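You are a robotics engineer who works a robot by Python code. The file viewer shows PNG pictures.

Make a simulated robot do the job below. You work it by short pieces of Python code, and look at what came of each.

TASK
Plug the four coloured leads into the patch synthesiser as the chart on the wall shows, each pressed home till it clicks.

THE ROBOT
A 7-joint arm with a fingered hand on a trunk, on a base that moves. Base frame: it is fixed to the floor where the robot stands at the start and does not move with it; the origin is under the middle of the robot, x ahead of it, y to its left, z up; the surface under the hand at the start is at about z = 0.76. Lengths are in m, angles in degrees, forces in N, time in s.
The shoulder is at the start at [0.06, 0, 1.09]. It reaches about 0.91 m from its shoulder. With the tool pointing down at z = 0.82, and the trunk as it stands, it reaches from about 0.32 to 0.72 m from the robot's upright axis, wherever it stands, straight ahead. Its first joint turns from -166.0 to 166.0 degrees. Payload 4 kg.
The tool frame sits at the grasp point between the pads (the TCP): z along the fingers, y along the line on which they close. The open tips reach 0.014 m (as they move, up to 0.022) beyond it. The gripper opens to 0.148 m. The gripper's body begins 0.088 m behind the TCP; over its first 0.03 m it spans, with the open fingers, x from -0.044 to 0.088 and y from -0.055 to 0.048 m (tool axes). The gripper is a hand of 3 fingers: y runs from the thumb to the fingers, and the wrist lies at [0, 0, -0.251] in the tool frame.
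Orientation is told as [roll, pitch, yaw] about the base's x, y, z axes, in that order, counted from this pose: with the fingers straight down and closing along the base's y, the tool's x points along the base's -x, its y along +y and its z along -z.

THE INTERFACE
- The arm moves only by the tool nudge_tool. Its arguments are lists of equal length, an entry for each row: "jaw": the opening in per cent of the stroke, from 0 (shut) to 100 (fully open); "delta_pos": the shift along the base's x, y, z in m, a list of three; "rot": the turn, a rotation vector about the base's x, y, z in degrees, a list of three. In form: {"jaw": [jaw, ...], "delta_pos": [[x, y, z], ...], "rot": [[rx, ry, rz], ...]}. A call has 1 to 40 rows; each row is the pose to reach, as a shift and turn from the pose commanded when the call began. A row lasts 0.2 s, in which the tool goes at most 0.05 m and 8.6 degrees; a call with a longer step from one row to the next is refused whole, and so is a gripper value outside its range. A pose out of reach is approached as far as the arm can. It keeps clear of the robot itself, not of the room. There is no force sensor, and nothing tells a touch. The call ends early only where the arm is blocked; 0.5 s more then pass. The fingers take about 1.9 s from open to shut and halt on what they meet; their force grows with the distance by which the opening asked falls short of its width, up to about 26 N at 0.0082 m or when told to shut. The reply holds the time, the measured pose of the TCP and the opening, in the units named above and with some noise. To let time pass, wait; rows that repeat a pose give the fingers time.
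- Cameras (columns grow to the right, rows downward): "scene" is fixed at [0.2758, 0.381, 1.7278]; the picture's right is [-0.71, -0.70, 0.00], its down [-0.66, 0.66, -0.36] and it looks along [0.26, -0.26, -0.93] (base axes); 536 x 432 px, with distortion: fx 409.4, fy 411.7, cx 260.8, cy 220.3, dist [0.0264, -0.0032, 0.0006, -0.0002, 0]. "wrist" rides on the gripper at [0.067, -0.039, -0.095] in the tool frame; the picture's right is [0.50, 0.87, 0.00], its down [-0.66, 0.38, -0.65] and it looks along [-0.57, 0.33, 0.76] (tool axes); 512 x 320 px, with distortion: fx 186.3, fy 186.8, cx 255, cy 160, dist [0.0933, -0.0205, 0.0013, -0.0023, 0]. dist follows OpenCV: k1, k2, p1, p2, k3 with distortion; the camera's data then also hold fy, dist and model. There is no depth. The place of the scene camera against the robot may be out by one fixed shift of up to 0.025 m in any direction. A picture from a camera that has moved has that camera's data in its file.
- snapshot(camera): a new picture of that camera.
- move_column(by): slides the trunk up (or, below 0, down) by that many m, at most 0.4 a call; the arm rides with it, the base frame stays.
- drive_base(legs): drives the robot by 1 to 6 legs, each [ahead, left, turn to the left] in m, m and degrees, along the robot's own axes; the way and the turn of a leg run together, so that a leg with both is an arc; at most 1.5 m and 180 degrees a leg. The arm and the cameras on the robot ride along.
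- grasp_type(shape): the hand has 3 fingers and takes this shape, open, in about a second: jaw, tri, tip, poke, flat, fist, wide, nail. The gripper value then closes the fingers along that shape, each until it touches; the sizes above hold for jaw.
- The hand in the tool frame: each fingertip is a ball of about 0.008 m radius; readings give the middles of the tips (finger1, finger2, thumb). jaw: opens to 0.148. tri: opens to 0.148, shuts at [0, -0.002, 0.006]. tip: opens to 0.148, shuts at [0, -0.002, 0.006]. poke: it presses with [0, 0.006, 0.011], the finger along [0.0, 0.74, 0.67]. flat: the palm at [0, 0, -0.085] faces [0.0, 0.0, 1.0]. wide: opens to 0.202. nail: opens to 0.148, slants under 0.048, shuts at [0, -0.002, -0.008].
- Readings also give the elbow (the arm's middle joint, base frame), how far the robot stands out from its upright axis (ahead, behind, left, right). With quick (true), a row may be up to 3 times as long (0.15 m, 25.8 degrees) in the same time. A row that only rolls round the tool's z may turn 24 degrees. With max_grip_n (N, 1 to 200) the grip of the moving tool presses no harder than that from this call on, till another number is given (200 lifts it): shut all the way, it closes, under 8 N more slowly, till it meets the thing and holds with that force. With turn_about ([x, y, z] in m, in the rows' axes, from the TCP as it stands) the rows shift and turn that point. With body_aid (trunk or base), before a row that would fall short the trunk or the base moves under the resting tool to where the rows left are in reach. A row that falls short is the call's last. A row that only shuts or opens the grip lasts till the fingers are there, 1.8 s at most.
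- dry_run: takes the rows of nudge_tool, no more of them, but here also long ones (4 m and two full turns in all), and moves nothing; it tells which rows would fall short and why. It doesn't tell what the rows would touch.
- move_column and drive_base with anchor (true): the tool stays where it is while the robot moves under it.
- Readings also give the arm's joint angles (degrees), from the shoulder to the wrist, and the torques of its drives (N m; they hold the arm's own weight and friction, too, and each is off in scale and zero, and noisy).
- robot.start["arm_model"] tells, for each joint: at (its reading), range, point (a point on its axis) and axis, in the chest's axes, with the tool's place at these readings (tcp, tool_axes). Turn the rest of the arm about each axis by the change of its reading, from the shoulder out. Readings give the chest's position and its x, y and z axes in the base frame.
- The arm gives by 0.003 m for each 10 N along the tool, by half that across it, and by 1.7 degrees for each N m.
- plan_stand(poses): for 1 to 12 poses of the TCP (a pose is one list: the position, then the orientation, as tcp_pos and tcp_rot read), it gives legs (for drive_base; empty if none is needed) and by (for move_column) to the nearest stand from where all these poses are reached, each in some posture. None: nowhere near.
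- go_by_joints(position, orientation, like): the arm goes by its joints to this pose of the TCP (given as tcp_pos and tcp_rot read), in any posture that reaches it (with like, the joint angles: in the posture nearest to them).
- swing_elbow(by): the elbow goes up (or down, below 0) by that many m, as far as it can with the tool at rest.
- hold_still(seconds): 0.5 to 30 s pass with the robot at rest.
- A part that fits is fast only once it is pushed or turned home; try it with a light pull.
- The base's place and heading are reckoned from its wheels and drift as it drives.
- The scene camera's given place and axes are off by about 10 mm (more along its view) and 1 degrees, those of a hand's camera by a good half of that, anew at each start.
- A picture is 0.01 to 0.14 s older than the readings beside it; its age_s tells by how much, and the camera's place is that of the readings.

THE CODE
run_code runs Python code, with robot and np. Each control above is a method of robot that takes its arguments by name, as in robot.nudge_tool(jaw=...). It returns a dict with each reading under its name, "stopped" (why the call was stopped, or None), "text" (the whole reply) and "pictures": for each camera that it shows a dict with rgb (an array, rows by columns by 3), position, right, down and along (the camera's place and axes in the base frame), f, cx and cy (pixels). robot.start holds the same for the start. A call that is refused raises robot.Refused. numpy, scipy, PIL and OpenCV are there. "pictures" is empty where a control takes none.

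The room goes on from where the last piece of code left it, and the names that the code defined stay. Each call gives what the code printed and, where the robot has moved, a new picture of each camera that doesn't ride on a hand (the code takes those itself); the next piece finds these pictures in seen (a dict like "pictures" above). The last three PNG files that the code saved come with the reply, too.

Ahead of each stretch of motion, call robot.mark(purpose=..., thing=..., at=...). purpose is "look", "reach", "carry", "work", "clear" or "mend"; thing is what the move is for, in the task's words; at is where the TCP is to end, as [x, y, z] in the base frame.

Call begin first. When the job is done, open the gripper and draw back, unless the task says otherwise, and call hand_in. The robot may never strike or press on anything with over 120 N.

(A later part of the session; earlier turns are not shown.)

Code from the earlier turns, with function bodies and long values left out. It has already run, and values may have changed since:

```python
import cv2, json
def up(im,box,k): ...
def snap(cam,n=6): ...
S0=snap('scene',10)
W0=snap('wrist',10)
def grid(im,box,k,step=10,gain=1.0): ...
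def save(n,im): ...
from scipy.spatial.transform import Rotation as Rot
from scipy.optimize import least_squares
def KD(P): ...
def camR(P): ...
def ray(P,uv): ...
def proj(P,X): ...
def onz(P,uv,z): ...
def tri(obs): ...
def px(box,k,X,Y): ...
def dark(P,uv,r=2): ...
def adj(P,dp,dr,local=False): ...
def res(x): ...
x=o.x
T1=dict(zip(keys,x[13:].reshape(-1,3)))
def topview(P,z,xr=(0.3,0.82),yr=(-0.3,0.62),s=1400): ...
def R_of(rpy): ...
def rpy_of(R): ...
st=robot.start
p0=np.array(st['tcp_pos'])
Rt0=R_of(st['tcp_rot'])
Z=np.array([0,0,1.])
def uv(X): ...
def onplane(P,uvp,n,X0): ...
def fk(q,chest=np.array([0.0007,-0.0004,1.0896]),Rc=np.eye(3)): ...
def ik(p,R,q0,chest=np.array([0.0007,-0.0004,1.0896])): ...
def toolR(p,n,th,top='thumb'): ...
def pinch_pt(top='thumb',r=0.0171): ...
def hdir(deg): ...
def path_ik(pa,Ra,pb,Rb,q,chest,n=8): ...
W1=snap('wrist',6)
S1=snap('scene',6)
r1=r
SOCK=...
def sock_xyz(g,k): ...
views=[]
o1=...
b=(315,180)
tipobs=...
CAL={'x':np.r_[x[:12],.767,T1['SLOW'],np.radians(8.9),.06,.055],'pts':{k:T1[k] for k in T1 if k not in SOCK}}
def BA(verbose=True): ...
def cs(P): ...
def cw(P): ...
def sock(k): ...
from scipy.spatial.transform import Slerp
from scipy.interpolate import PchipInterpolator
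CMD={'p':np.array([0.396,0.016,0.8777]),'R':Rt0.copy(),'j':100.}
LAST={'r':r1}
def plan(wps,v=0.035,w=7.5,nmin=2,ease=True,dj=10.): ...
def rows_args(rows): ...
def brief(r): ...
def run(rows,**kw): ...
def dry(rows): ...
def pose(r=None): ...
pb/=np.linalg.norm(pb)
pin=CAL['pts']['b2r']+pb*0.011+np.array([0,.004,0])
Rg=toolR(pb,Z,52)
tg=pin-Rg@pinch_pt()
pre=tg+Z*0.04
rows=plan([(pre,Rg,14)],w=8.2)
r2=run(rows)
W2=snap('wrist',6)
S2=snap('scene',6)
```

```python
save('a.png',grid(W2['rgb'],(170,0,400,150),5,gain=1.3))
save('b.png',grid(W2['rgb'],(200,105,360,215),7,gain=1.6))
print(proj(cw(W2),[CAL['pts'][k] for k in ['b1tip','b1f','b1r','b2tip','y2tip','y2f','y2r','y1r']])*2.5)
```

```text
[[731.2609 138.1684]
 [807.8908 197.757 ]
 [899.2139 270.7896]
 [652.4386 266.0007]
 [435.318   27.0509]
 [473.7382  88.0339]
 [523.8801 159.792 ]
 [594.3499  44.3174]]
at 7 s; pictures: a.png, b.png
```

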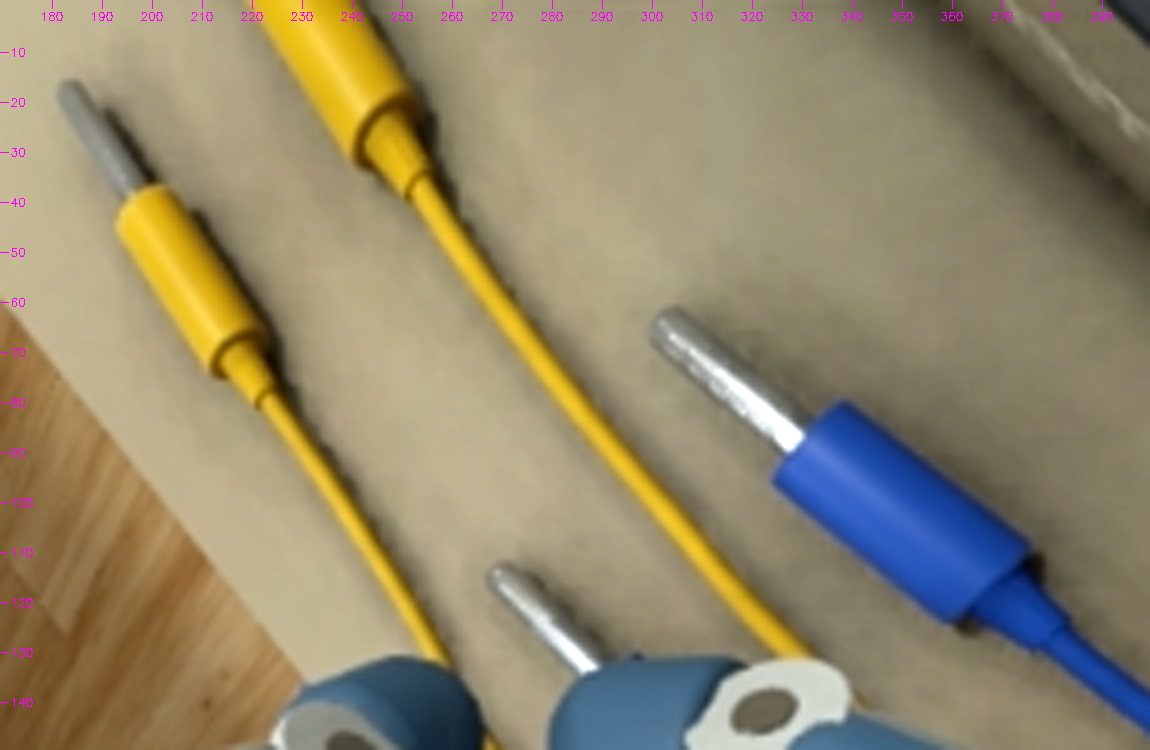

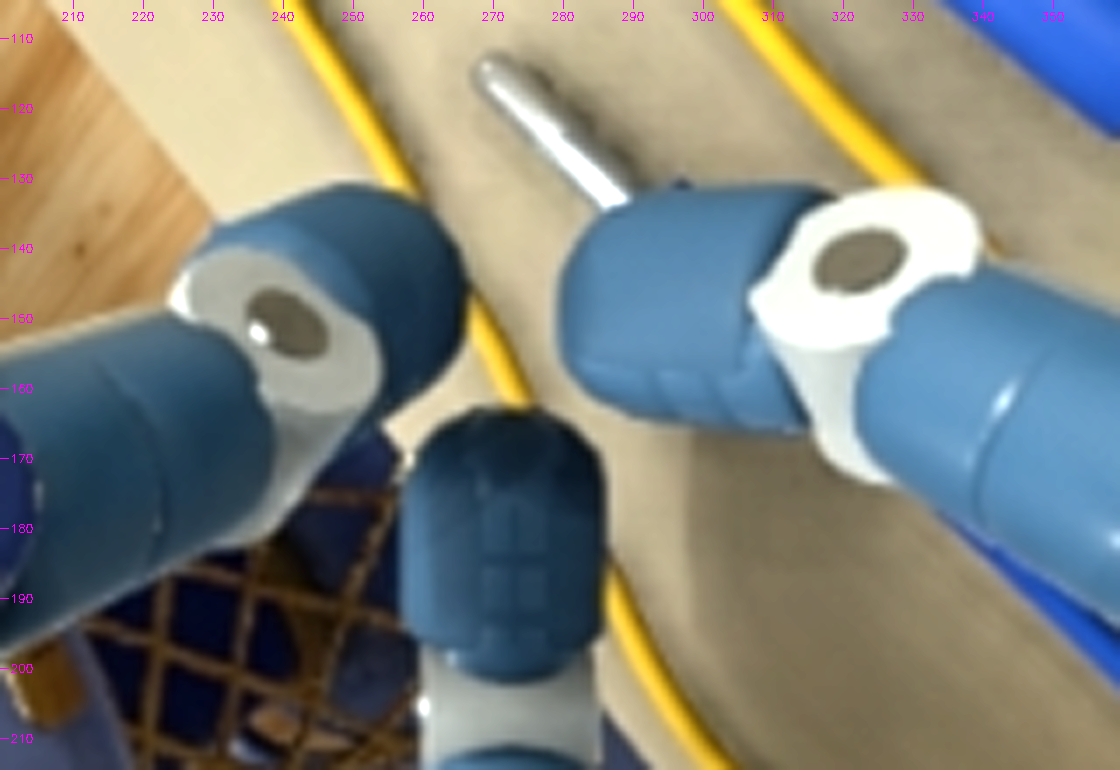

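```python
b=(170,0)
o2={k:px(b,5,*v) for k,v in {'b1tip':(657,314),'b1f':(810,441),'b1r':(992,582),'b2tip':(494,567),'y2tip':(66,82),'y2f':(155,208),'y2r':(240,355),'y1r':(386,134)}.items()}
views.append(('w',W2,o2))
p2,R2=pose(r2);ft=np.array(r2['fingertips'])
b=(200,105)
wtips=[(W2,p2+R2@ft[0],px(b,7,664,298)),(W2,p2+R2@ft[1],px(b,7,503,503)),(W2,p2+R2@ft[2],px(b,7,362,290))]
def BA(verbose=True):
    names=sorted({k for _,_,o in views for k in o if k not in SOCK and k in CAL['pts']})
    nv=len(views)
    def f(x,rep=False):
        g=x[13:19];X=dict(zip(names,x[19:19+3*len(names)].reshape(-1,3)));X.update({k:sock_xyz(g,k) for k in SOCK})
        jit=x[19+3*len(names):].reshape(-1,6)
        r=[x[0:3]/.018,x[3:6]/.012,x[6:9]/.005,x[9:12]/.007,[(x[12]-.767)/.005],(jit[:,:3]/.0004).ravel(),(jit[:,3:]/.0012).ravel()]
        for (c,P,o),j in zip(views,jit):
            Q=adj(P,x[0:3],x[3:6]) if c=='s' else adj(P,x[6:9]+j[:3],x[9:12]+j[3:],True)
            ks=[k for k in o if k in X]
            e=proj(Q,[X[k] for k in ks])-np.array([o[k] for k in ks])
            if rep: print(c,len(ks),'rms',np.sqrt((e**2).mean()).round(2),'jit',(j[:3]*1000).round(1),np.degrees(j[3:]).round(2))
            r.append((e/np.array([.25 if k in SOCK else .6 for k in ks])[:,None]).ravel())
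        for P,Xt,u_ in tipobs:
            e=proj(adj(P,x[0:3],x[3:6]),Xt)[0]-u_;r.append(e/1.0)
            if rep: print('tip',e.round(1),end=' ')
        for P,Xt,u_ in wtips:
            e=proj(adj(P,x[6:9],x[9:12],True),Xt)[0]-u_;r.append(e/1.2)
            if rep: print('wtip',e.round(1),end=' ')
        r.append([(X[k][2]-x[12])/.0007 for k in names if k[1] in '12'])
        return np.concatenate(r)
    x0=np.r_[CAL['x'],np.array([CAL['pts'][k] for k in names]).ravel(),np.zeros(6*nv)]
    o=least_squares(f,x0,loss='soft_l1',f_scale=2,x_scale=0.001);x=o.x
    CAL['x']=x[:19];CAL['pts'].update(dict(zip(names,x[19:19+3*len(names)].reshape(-1,3))))
    if verbose:
        f(x,True);sd=np.sqrt(np.diag(np.linalg.inv(o.jac.T@o.jac)))[:19]
        print('\nscene',x[:3],np.degrees(x[3:6]),'wrist',x[6:9],np.degrees(x[9:12]));print('zplug',x[12],'grid',x[13:19]);print('sd',sd)
BA()
for k in ['b2tip','b2f','b2r','b1tip','b1f','b1r']: print(k,CAL['pts'][k])
W=cw(W2)
for name,ang,pts,side in [('thumb',270,[(601,378),(451,426)],1),('f1',30,[(806,355),(981,432)],-1)]:
  for sd_ in [1,-1]:
    e=R2@np.array([np.cos(np.radians(ang)),np.sin(np.radians(ang)),0]);n=np.cross(R2[:,2],e)
    if (W['position']-p2)@n*sd_<0: continue
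    X=onplane(W,np.array(pts)/2.5-.5,n,p2+n*sd_*0.008)-p2
    print(name,X@e,X@R2[:,2])
b=(170,0)
a=ray(W,[px(b,5,845,400),px(b,5,773,482)]);d=np.linalg.norm(CAL['pts']['b1f']-W['position']);print('dia',np.linalg.norm(a[0]-a[1])*d)
a=ray(W,[px(b,5,815,418),px(b,5,786,452)]);print('pin dia',np.linalg.norm(a[0]-a[1])*d)
print(np.linalg.norm(CAL['pts']['b1tip']-CAL['pts']['b1f']),np.linalg.norm(CAL['pts']['b1r']-CAL['pts']['b1f']))
print(uv(tri([(cw(W0),np.array([108,5.])),(cw(W1),np.array([7.5,14.])),(cs(S2),px((240,60),6,692,540))])[0]), uv(onz(cs(S0),[(320,236),(370,268)],0)))
```

```text
s 36 rms 0.3 jit [ 0. -0. -0.] [ 0. -0.  0.]
w 35 rms 0.27 jit [-0.  -0.2 -0.1] [ 0.03  0.   -0.  ]
w 24 rms 0.28 jit [0.  0.1 0.2] [-0.03  0.01  0.02]
w 8 rms 0.38 jit [-0.1  0.  -0.2] [-0.   -0.01 -0.02]
tip [-0.9 -0.9] tip [ 0.7 -0.3] tip [-0.8 -0.8] tip [0.7 1.3] wtip [-1.9  1. ] wtip [ 0.3 -5.2] wtip [1.9 1.5] 
scene [-0.0154 -0.0024 -0.0221] [ 0.127   0.9627 -0.8452] wrist [-0.0109 -0.0047  0.0058] [-0.1082 -0.0955 -0.076 ]
zplug 0.7660851530286114 grid [0.5924 0.1048 0.8138 0.1548 0.0581 0.0541]
sd [0.0049 0.0043 0.0048 0.0044 0.0051 0.0056 0.0008 0.0007 0.0014 0.0026 0.0039 0.0045 0.0012 0.001  0.0011 0.0014 0.0059 0.0004 0.0003]
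b2tip [0.4684 0.0611 0.7662]
b2f [0.4767 0.0328 0.7661]
b2r [0.4858 0.0016 0.7662]
b1tip [0.5127 0.0743 0.7661]
b1f [0.521  0.0453 0.7663]
b1r [0.5299 0.0147 0.7663]
thumb [0.0268 0.0484] [-0.0153 -0.0401]
f1 [0.0299 0.0459] [-0.0097 -0.0396]
dia 0.013223828987018123
pin dia 0.005425732796306007
0.03022064376515166 0.03187322707692515
[ 0.4229 -0.2762  0.7479] [[ 0.4138 -0.2911  0.    ]
 [ 0.1635 -0.2928  0.    ]]
at 7 s; pictures: none, as the robot has not moved
```

```python
P_=CAL['pts'];pb=P_['b2tip']-P_['b2r'];pb[2]=0;pb/=np.linalg.norm(pb);sb_=np.cross(pb,Z)
def rel(X): X=np.array(X)-P_['b2r'];return np.c_[X@pb,X@sb_]*1000
print(rel(onz(cw(W2),[px((170,0),5,*q) for q in [(620,470),(700,565),(790,655)]],.7618)))
print(rel(onz(cw(W1),[px((195,130),7,*q) for q in [(30,135),(100,165),(200,193),(300,218)]],.7618)))
save('a.png',topview(cw(W1),.764,(0.42,0.58),(-0.08,0.12),5000))
```

```text
[[54.4194 25.2776]
 [33.7307 22.2447]
 [13.1536 20.7403]]
[[-28.3051  14.7801]
 [-14.6305  19.0527]
 [  5.5001  21.5091]
 [ 26.3841  23.2427]]
at 7 s; pictures: a.png
```

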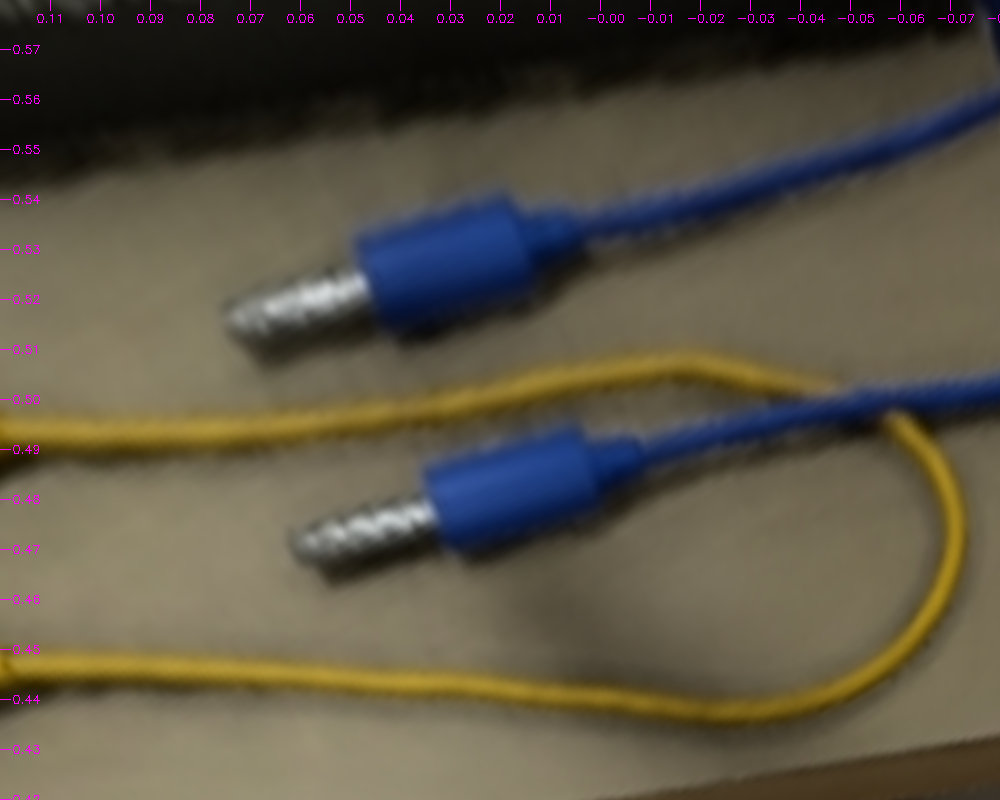

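```python
ZT=0.7597
Rg=toolR(pb,Z,52)
pin=P_['b2r']+pb*0.011-sb_*0.0025;pin[2]=ZT+0.0082
tg=pin-Rg@np.array([0,0.010,0.005])
print(tg)
robot.mark(purpose='reach',thing='blue lead',at=list(tg))
rows=plan([(tg+Z*0.02,Rg,21),(tg+Z*0.0005,Rg,21)],v=0.012,dj=5);r3=run(rows)
W3=snap('wrist',4);S3=snap('scene',4)
save('a.png',grid(W3['rgb'],(170,60,400,240),5,gain=1.5))
save('b.png',grid(S3['rgb'],(260,150,340,230),10))
```

```text
[0.479 0.016 0.778]
t 9.0 stop None tcp [0.4786 0.0134 0.7796] err mm [-0.4 -2.6  1.1] rot err [-0.  -0.  -0.4] w 0.031
  tips [[0.0194, 0.0092, 0.0054], [-0.0196, 0.0096, 0.0047], [-0.0002, -0.0238, 0.0066]] 
  q [-0.3, 38.9, -22.2, 99.8, 45.1, 76.5, 29.7] tq [-0.78, -13.58, -1.54, -3.13, 0.07, 0.04, -0.1] elbow [0.2993, -0.0127, 1.182] chest [-0.0006, -0.0006, 0.9399]
at 9 s; pictures: scene, a.png, b.png
```

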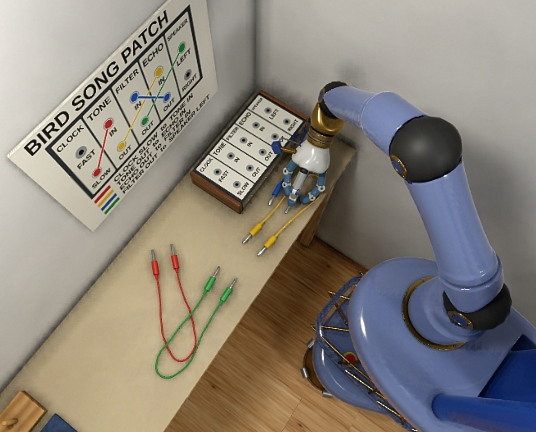

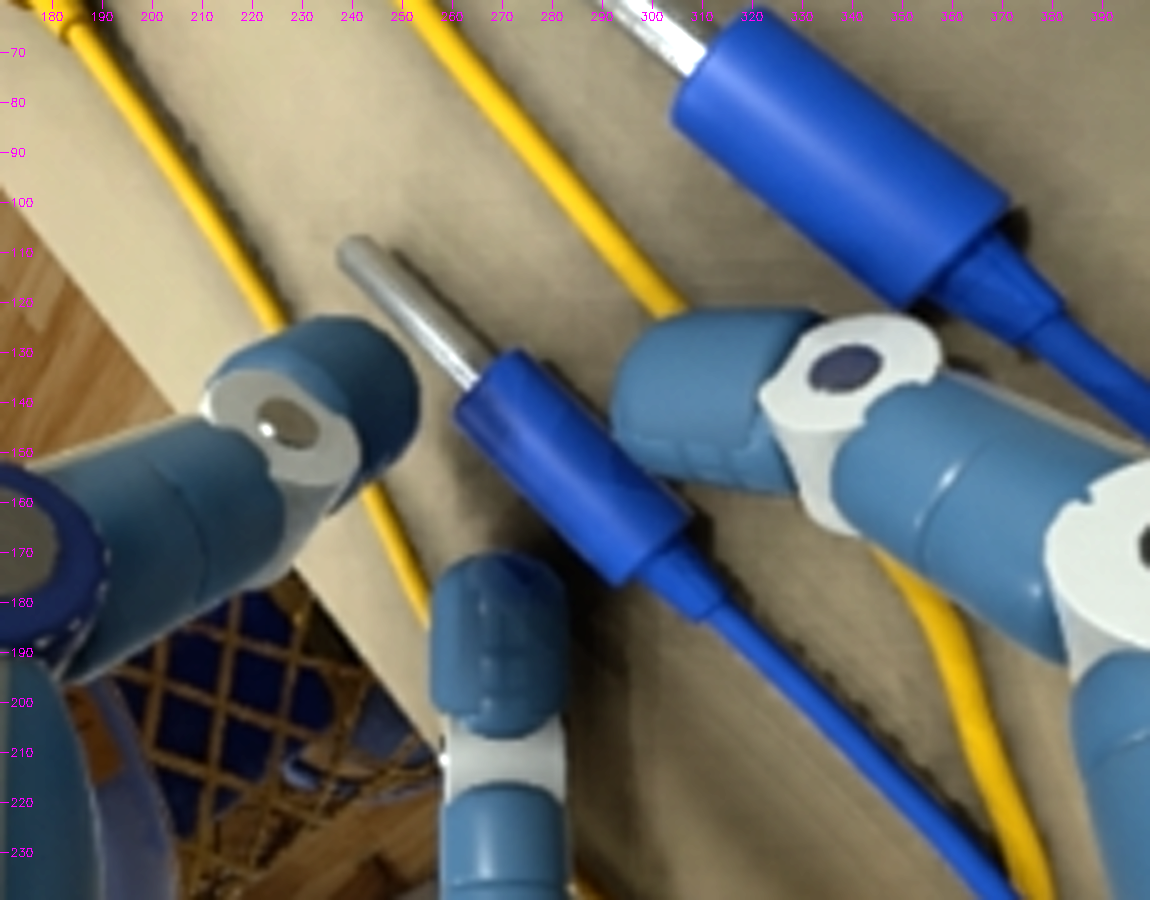

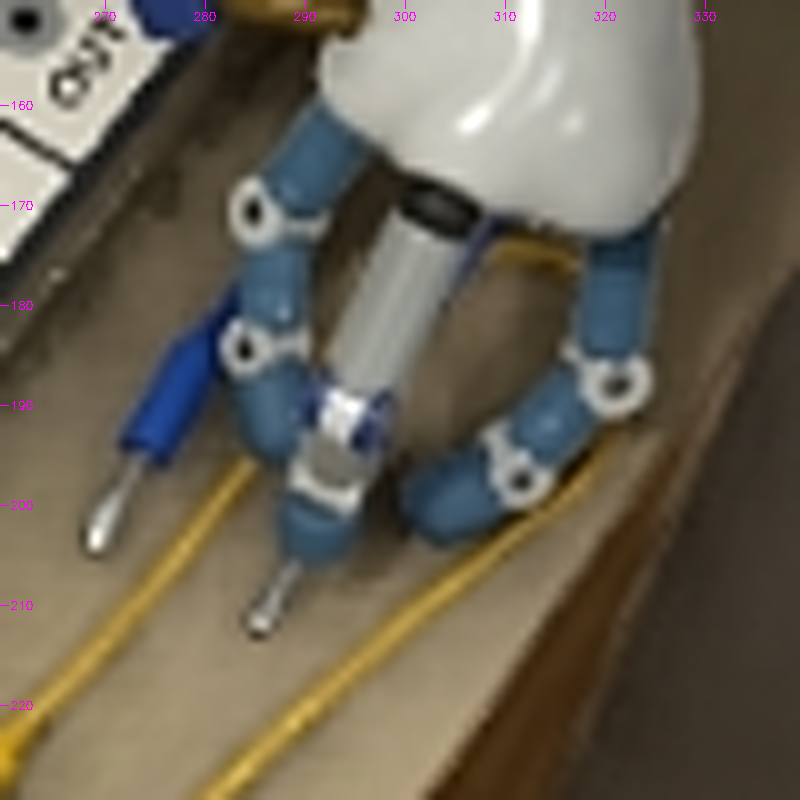

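```python
def tipsw(r=None):
    r=r or LAST['r'];p,R=pose(r);return p+np.array(r['fingertips'])@R.T
print(tipsw(),rel(tipsw()))
b=(170,60)
o3={k:px(b,5,*v) for k,v in {'b2tip':(345,241),'b2f':(487,379),'b2r':(652,548),'b1f':(714,55),'b1r':(958,255)}.items()}
for k in o3: print(k,proj(cw(W3),P_[k])[0]-o3[k],onz(cw(W3),o3[k],.766)[0]-P_[k])
```

```text
[[0.4983 0.0149 0.7697]
 [0.461  0.0036 0.77  ]
 [0.4722 0.0353 0.7891]] [[  9.2964  15.7737]
 [  8.8509 -23.2309]
 [ 36.1899  -3.6196]]
b2tip [-0.333  -0.8504] [-0.0003 -0.0005 -0.0002]
b2f [-0.0842 -0.79  ] [-0.0003 -0.0005 -0.0001]
b2r [ 1.6217 -1.1428] [-0.0015 -0.0002 -0.0002]
b1f [0.4004 1.0461] [ 0.      0.0007 -0.0003]
b1r [-0.4061 -1.0325] [-0.0001 -0.0006 -0.0003]
at 9 s; pictures: none, as the robot has not moved
```

```python
robot.mark(purpose='reach',thing='blue lead',at=list(CMD['p']))
r4=run([(CMD['p']+sb_*0.0015,Rg,15.),(CMD['p']+sb_*0.002,Rg,10.),(CMD['p']+sb_*0.002,Rg,7.)])
print(tipsw(),rel(tipsw()))
W4=snap('wrist',4);S4=snap('scene',4)
save('a.png',grid(W4['rgb'],(170,60,400,240),5,gain=1.5))
save('b.png',grid(S4['rgb'],(260,150,340,230),10))
```

```text
t 10.4 stop None tcp [0.4795 0.017  0.7783] err mm [-1.4  0.4 -0.2] rot err [-0.   0.1 -0.3] w 0.0217
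  tips [[0.0105, 0.0019, 0.0014], [-0.0109, 0.0018, 0.0021], [0.0004, -0.0026, -0.0034]] 
  q [-0.4, 39.2, -22.0, 99.4, 45.2, 76.5, 30.0] tq [0.08, -15.1, -1.9, -4.62, 0.36, 0.58, -0.07] elbow [0.3006, -0.0109, 1.1799] chest [-0.0004, -0.0005, 0.9398]
[[0.4898 0.0193 0.776 ]
 [0.469  0.0139 0.7756]
 [0.4799 0.0171 0.7826]] [[ 15.8777   8.7675]
 [ 16.5151 -12.6299]
 [ 16.5287  -1.3173]]
at 10 s; pictures: scene, a.png, b.png
```

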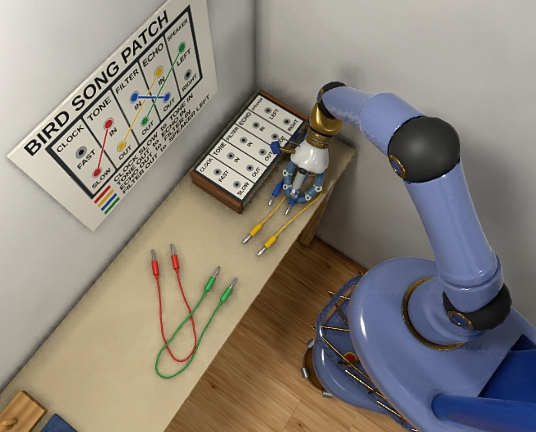

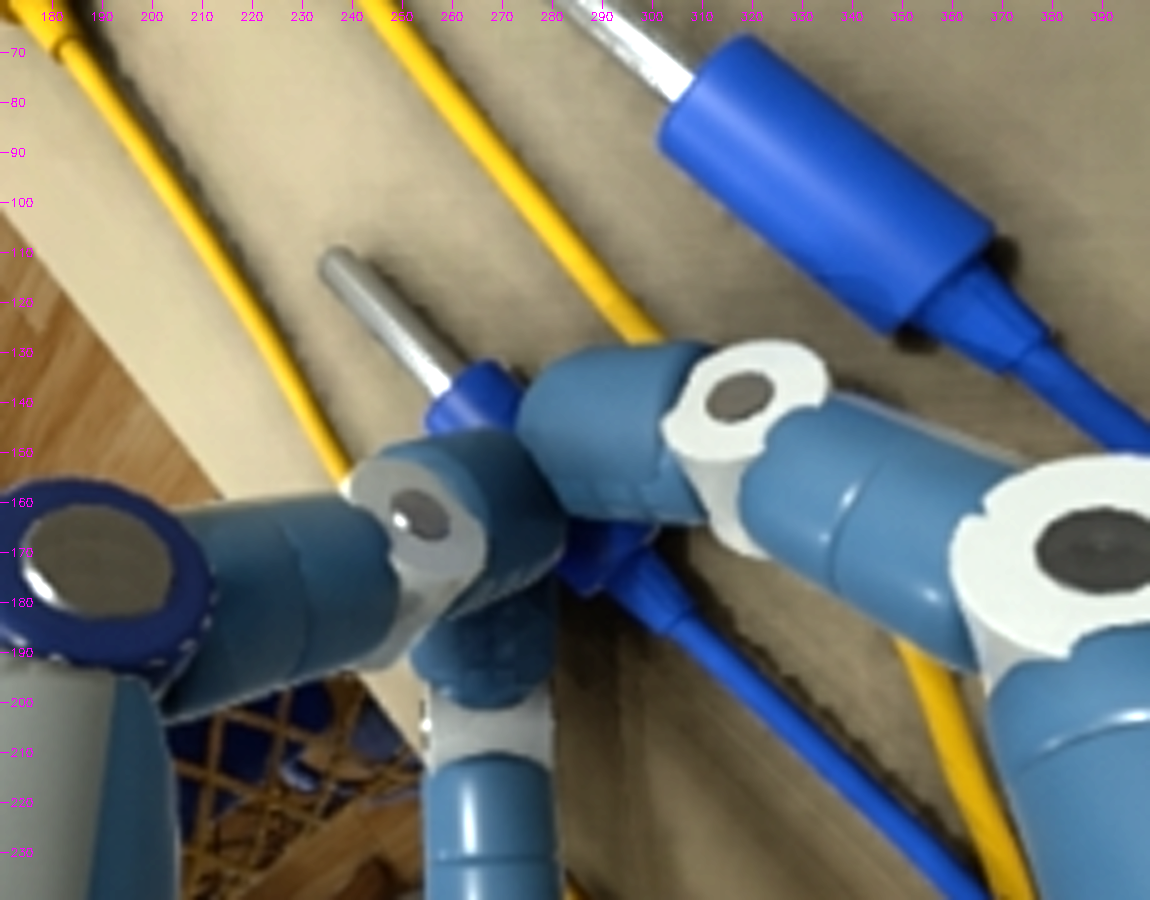

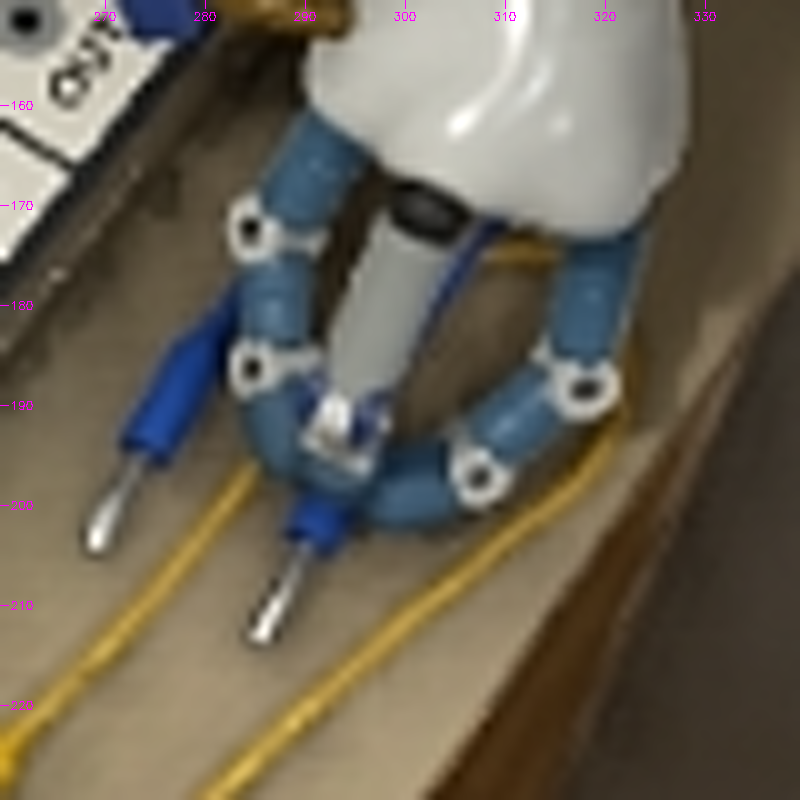

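```python
ZT=0.761
Rg=toolR(pb,Z,45)
pin=P_['b2r']+pb*0.012-sb_*0.0005;pin[2]=ZT+0.0075
tg=pin-Rg@np.array([0,0.0105,0.0055])
print(tg,uv(tg-Rg[:,2]*.251))
robot.mark(purpose='mend',thing='blue lead',at=list(tg))
pm=(CMD['p']+tg)/2+Z*0.002
r=run([(CMD['p']+Z*0.001,CMD['R'],20.),(pm,toolR(pb,Z,48),20.),(tg+Z*.001,Rg,20.),(tg,Rg,20.)],max_grip_n=4)
print(tipsw(),rel(tipsw()))
def look(wb=(170,60,400,240),sbx=(260,150,340,230),k=5,ks=10,n=4,gain=1.5):
    global Wl,Sl
    Wl=snap('wrist',n);Sl=snap('scene',n)
    save('a.png',grid(Wl['rgb'],wb,k,gain=gain,step=10 if k>=4 else 20));save('b.png',grid(Sl['rgb'],sbx,ks,step=10 if ks>=4 else 20))
look()
```

```text
[0.481  0.0163 0.7798] [ 0.5004 -0.2343  0.9573]
t 11.7 stop None tcp [0.4807 0.0159 0.7807] err mm [-0.3 -0.4  0.9] rot err [ 0.4  0.1 -0. ] w 0.0302
  tips [[0.0184, 0.0088, 0.005], [-0.0199, 0.0103, 0.0062], [0.0002, -0.0234, 0.0054]] 
  q [2.7, 42.9, -21.5, 96.3, 48.0, 83.3, 27.1] tq [-0.13, -14.89, -1.69, -3.76, 0.26, 0.08, -0.06] elbow [0.315, -0.0257, 1.1598] chest [-0.0006, -0.0005, 0.9398]
[[0.4991 0.0185 0.7709]
 [0.4624 0.0076 0.769 ]
 [0.4752 0.0354 0.7936]] [[ 12.5517  17.518 ]
 [ 12.3807 -20.7821]
 [ 35.459   -0.6654]]
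at 12 s; pictures: scene, a.png, b.png
```

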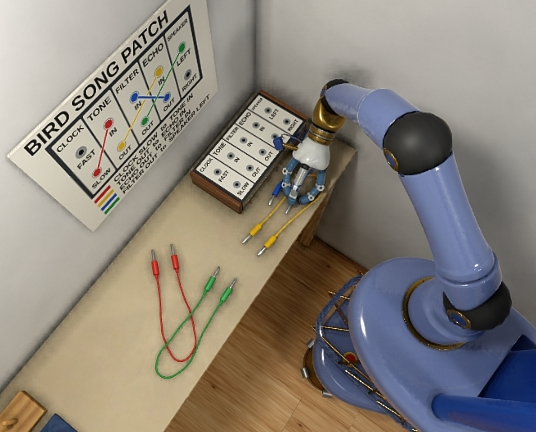

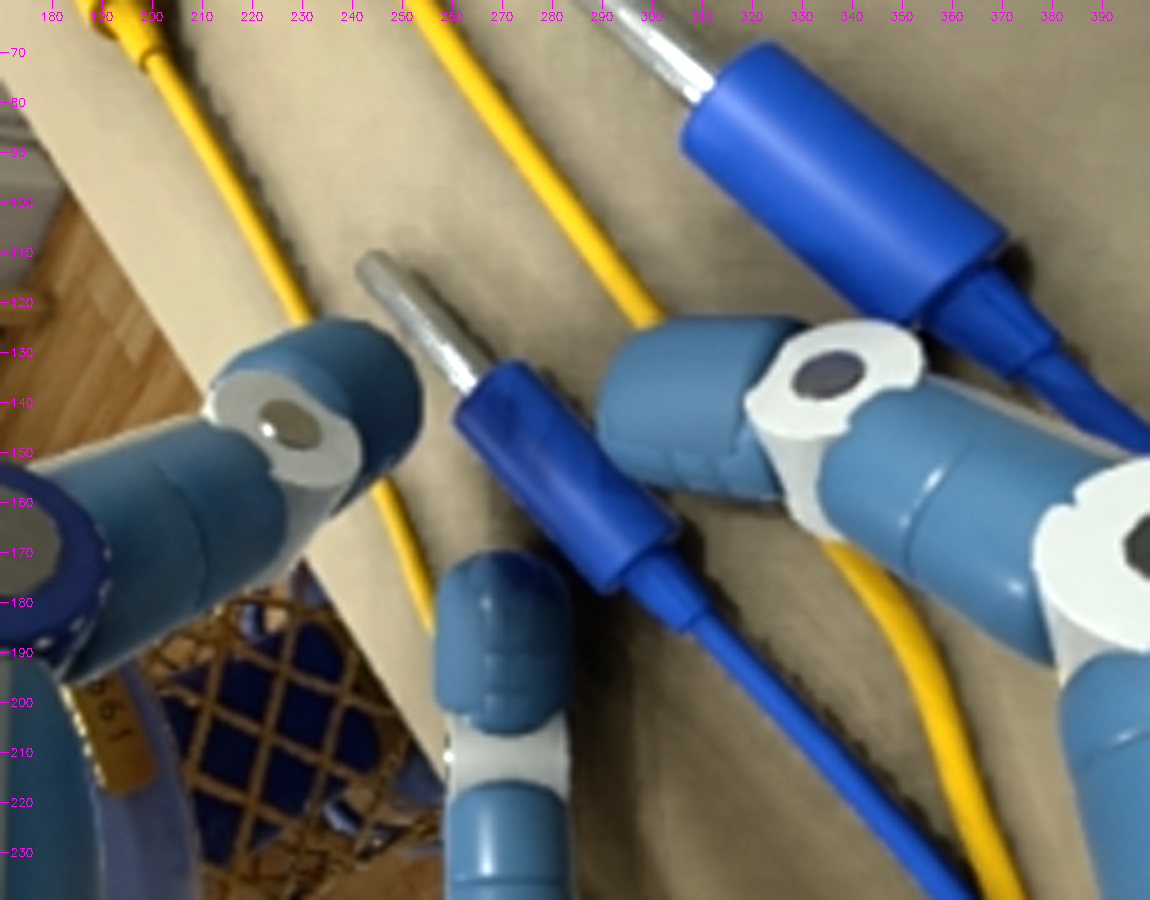

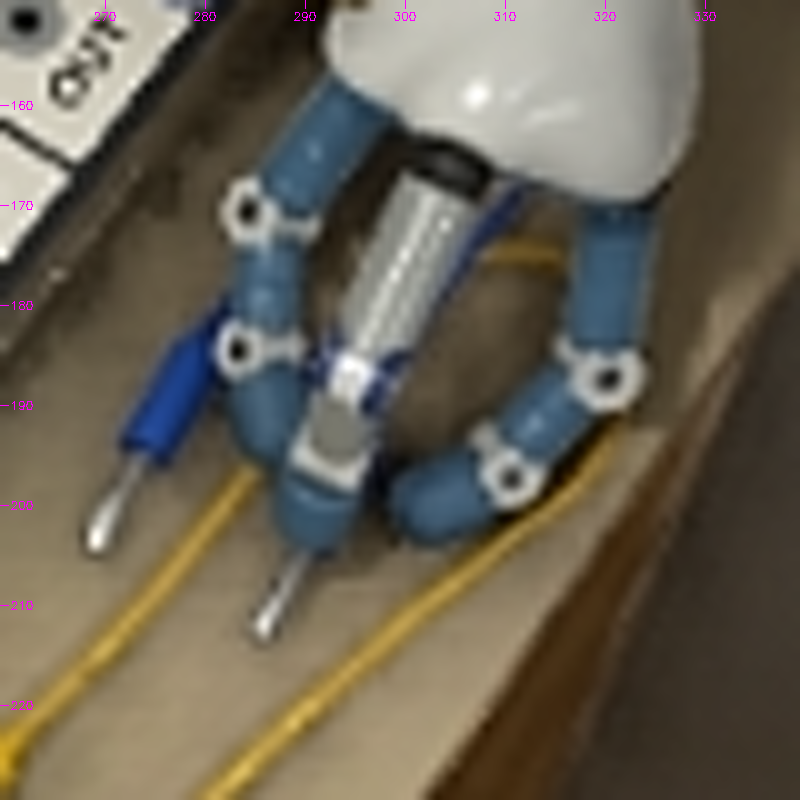

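```python
t1=CMD['p']-Z*0.0018-sb_*0.0005
r=run([(CMD['p']-Z*0.001,Rg,15.),(t1,Rg,9.),(t1,Rg,9.),(t1,Rg,9.)],max_grip_n=4)
print(tipsw(),rel(tipsw()))
look()
```

```text
t 13.6 stop None tcp [0.48  0.016 0.778] err mm [-0.5 -0.2 -0. ] rot err [-0.   0.1 -0. ] w 0.0174
  tips [[0.013, 0.0057, 0.0049], [-0.0129, 0.006, 0.005], [-0.0001, -0.0131, 0.0035]] 
  q [2.7, 43.2, -21.4, 96.3, 48.0, 83.0, 27.0] tq [0.03, -15.91, -1.82, -4.28, 0.35, 0.69, -0.08] elbow [0.3153, -0.0218, 1.1613] chest [-0.0004, -0.0005, 0.9398]
[[0.4926 0.0191 0.7705]
 [0.4678 0.0117 0.7702]
 [0.4766 0.0272 0.7848]] [[ 14.9005  11.4623]
 [ 14.7779 -14.4382]
 [ 27.2137  -1.6038]]
at 14 s; pictures: scene, a.png, b.png
```

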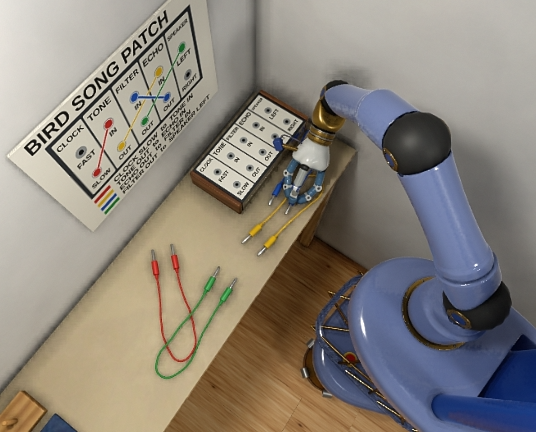

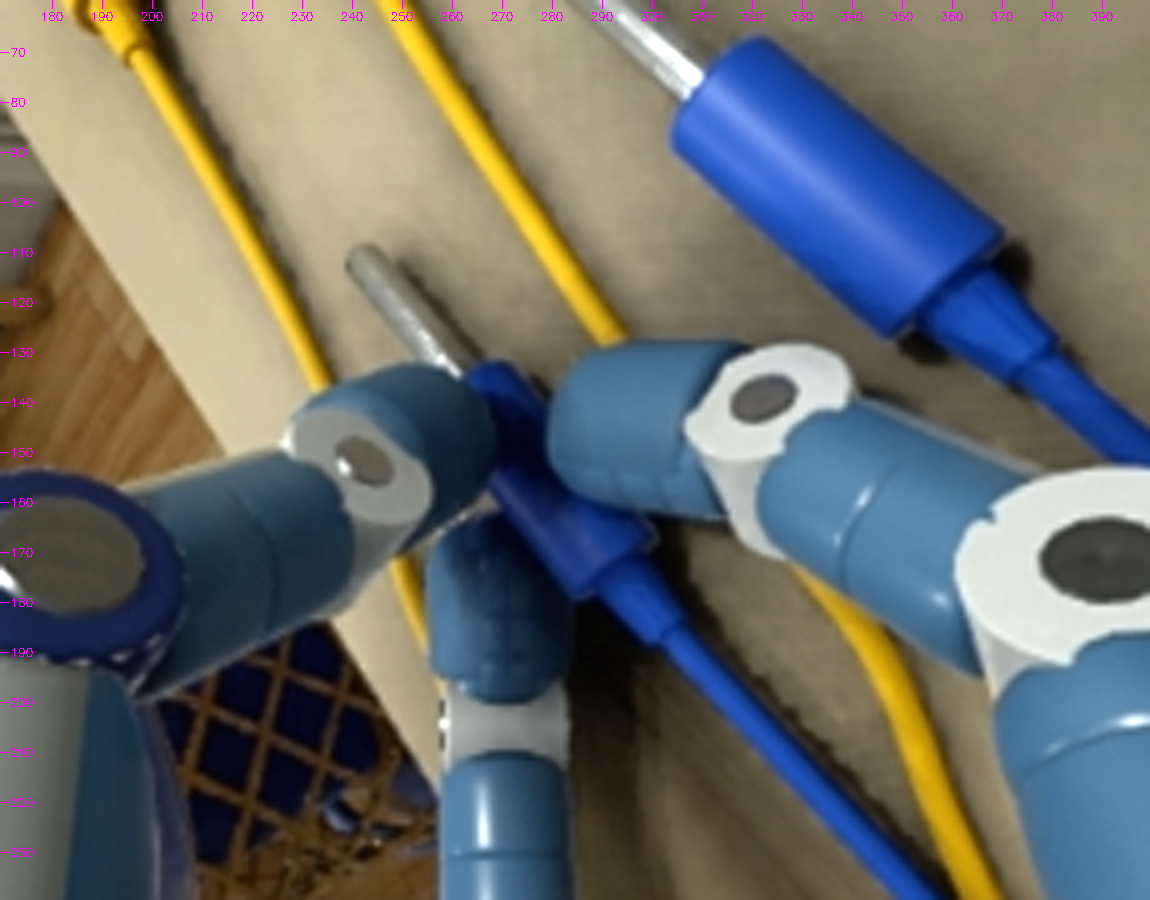

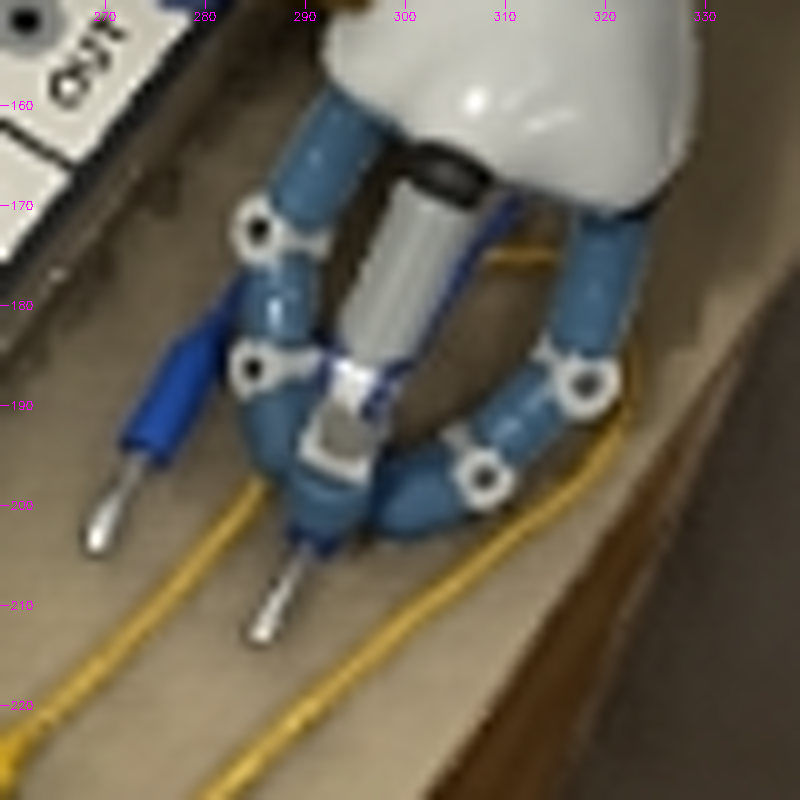

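```python
robot.mark(purpose='carry',thing='blue lead',at=list(sock('FIN')+Z*0.02))
r=run(plan([(CMD['p']+Z*0.05,Rg,9.)],v=0.012))
look()
```

```text
t 15.2 stop None tcp [0.4802 0.0164 0.827 ] err mm [-0.3  0.2 -1. ] rot err [-0.   0.1 -0. ] w 0.0174
  tips [[0.0126, 0.0055, 0.0049], [-0.0129, 0.006, 0.005], [-0.0001, -0.0131, 0.0035]] 
  q [2.2, 37.9, -22.2, 95.3, 46.0, 87.2, 31.3] tq [0.4, -15.22, -1.64, -5.07, 0.44, 0.75, -0.1] elbow [0.2931, -0.0225, 1.1839] chest [-0.0004, -0.0005, 0.9398]
at 15 s; pictures: scene, a.png, b.png
```

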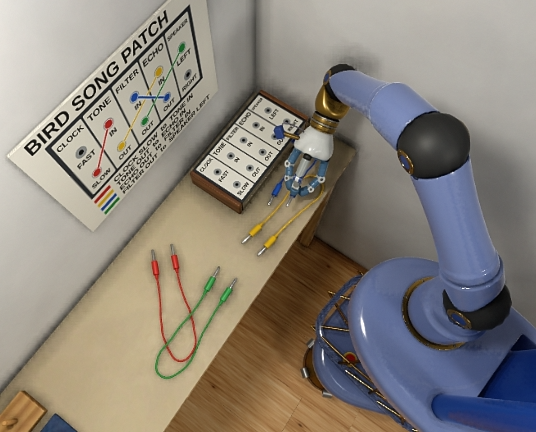

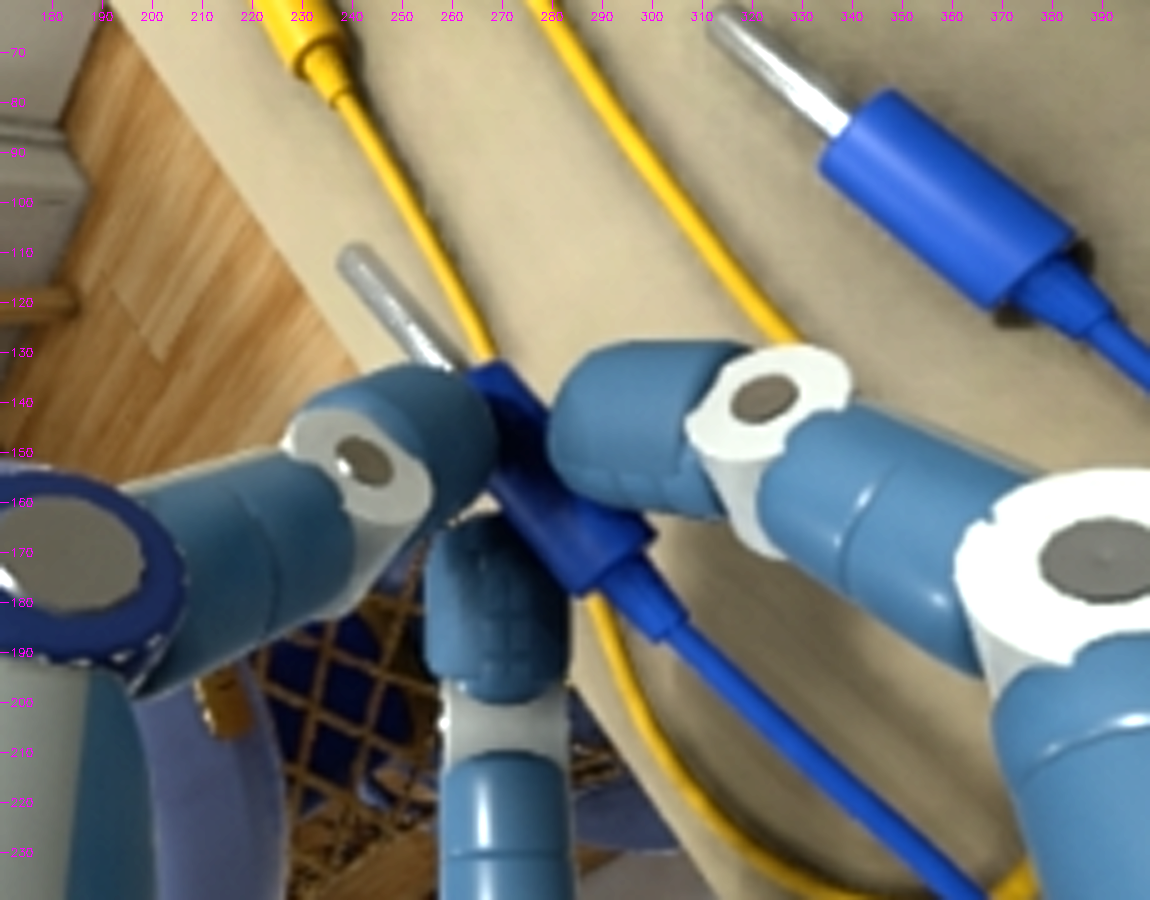

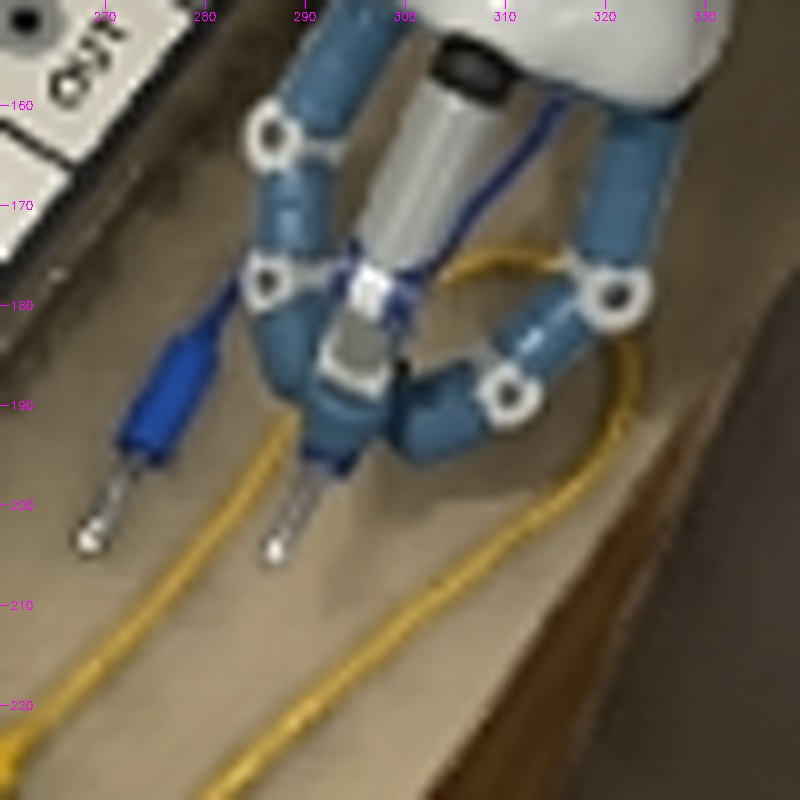

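```python
p,R=pose();b=(170,60)
def tool(X,r=None):
    p,R=pose(r);return (np.array(X)-p)@R
Wk=cw(Wl);Sk=cs(Sl)
ft=np.array(LAST['r']['fingertips'])
wtips+= [(Wl,p+R@ft[0],px(b,5,600,432))][:0]
for name,q in [('tipc',(356,262)),('rear',(620,567)),('sr',(668,632))]:
    print(name,tool(onplane(Wk,px(b,5,*q),R[:,0],p)))
X,e=tri([(Wk,px(b,5,356,262)),(Sk,px((260,150),10,275,550))]);print(tool(X),e)
print('b1',onz(Wk,[px(b,5,712,10),px(b,5,857,130),px(b,5,1035,270)],.766))
def draw_plug(img,P,box,k,tip,ax,col=(255,255,0)):
    e1=np.cross(ax,P['position']-tip);e1/=np.linalg.norm(e1);e2=np.cross(ax,e1)
    def pl(X):
        q=((proj(P,X)-np.array(box[:2])+.5)*k*16).astype(np.int32);cv2.polylines(img,[q],False,col,1,cv2.LINE_AA,4)
    for s in (1,-1):
        pl([tip,tip-ax*.001+s*e1*.0022,tip-ax*.003+s*e1*.003,tip-ax*.03+s*e1*.003,tip-ax*.03+s*e1*.0065,tip-ax*.062+s*e1*.0065,tip-ax*.062+s*e1*.0038,tip-ax*.072+s*e1*.0026])
    a=np.linspace(0,2*np.pi,25)[:,None]
    for d in (.03,.062): pl(tip-ax*d+.0065*(np.cos(a)*e1+np.sin(a)*e2))
def mark_pt(img,P,box,k,X,col=(255,0,0),r=4):
    for q in (proj(P,X)-np.array(box[:2])+.5)*k: cv2.circle(img,(int(q[0]),int(q[1])),r,col,1,cv2.LINE_AA)
a=tool(onplane(Wk,px(b,5,356,262),R[:,0],p))[0];c=tool(onplane(Wk,px(b,5,620,567),R[:,0],p))[0]
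axT=(a-c)/np.linalg.norm(a-c);tipT=a+axT*.003;print(axT,np.linalg.norm(tipT-c))
im=grid(Wl['rgb'],(220,95,330,205),9,gain=1.6);draw_plug(im,Wk,(220,95),9,p+R@tipT,R@axT);mark_pt(im,Wk,(220,95),9,tipsw());save('a.png',im)
im=grid(Sl['rgb'],(260,150,340,230),10);draw_plug(im,Sk,(260,150),10,p+R@tipT,R@axT);mark_pt(im,Sk,(260,150),10,tipsw());save('b.png',im)
```

```text
tipc [[-0.     -0.025   0.0393]]
rear [[-0.      0.0156 -0.0035]]
sr [[ 0.      0.0212 -0.0118]]
[ 0.0004 -0.0251  0.0391] [array([ 0. , -0.3]), array([ 0.1, -0. ])]
b1 [[0.5135 0.0738 0.766 ]
 [0.5219 0.0446 0.766 ]
 [0.5309 0.0143 0.766 ]]
[ 0.     -0.688   0.7257] 0.06197460322775659
at 15 s; pictures: a.png, b.png
```

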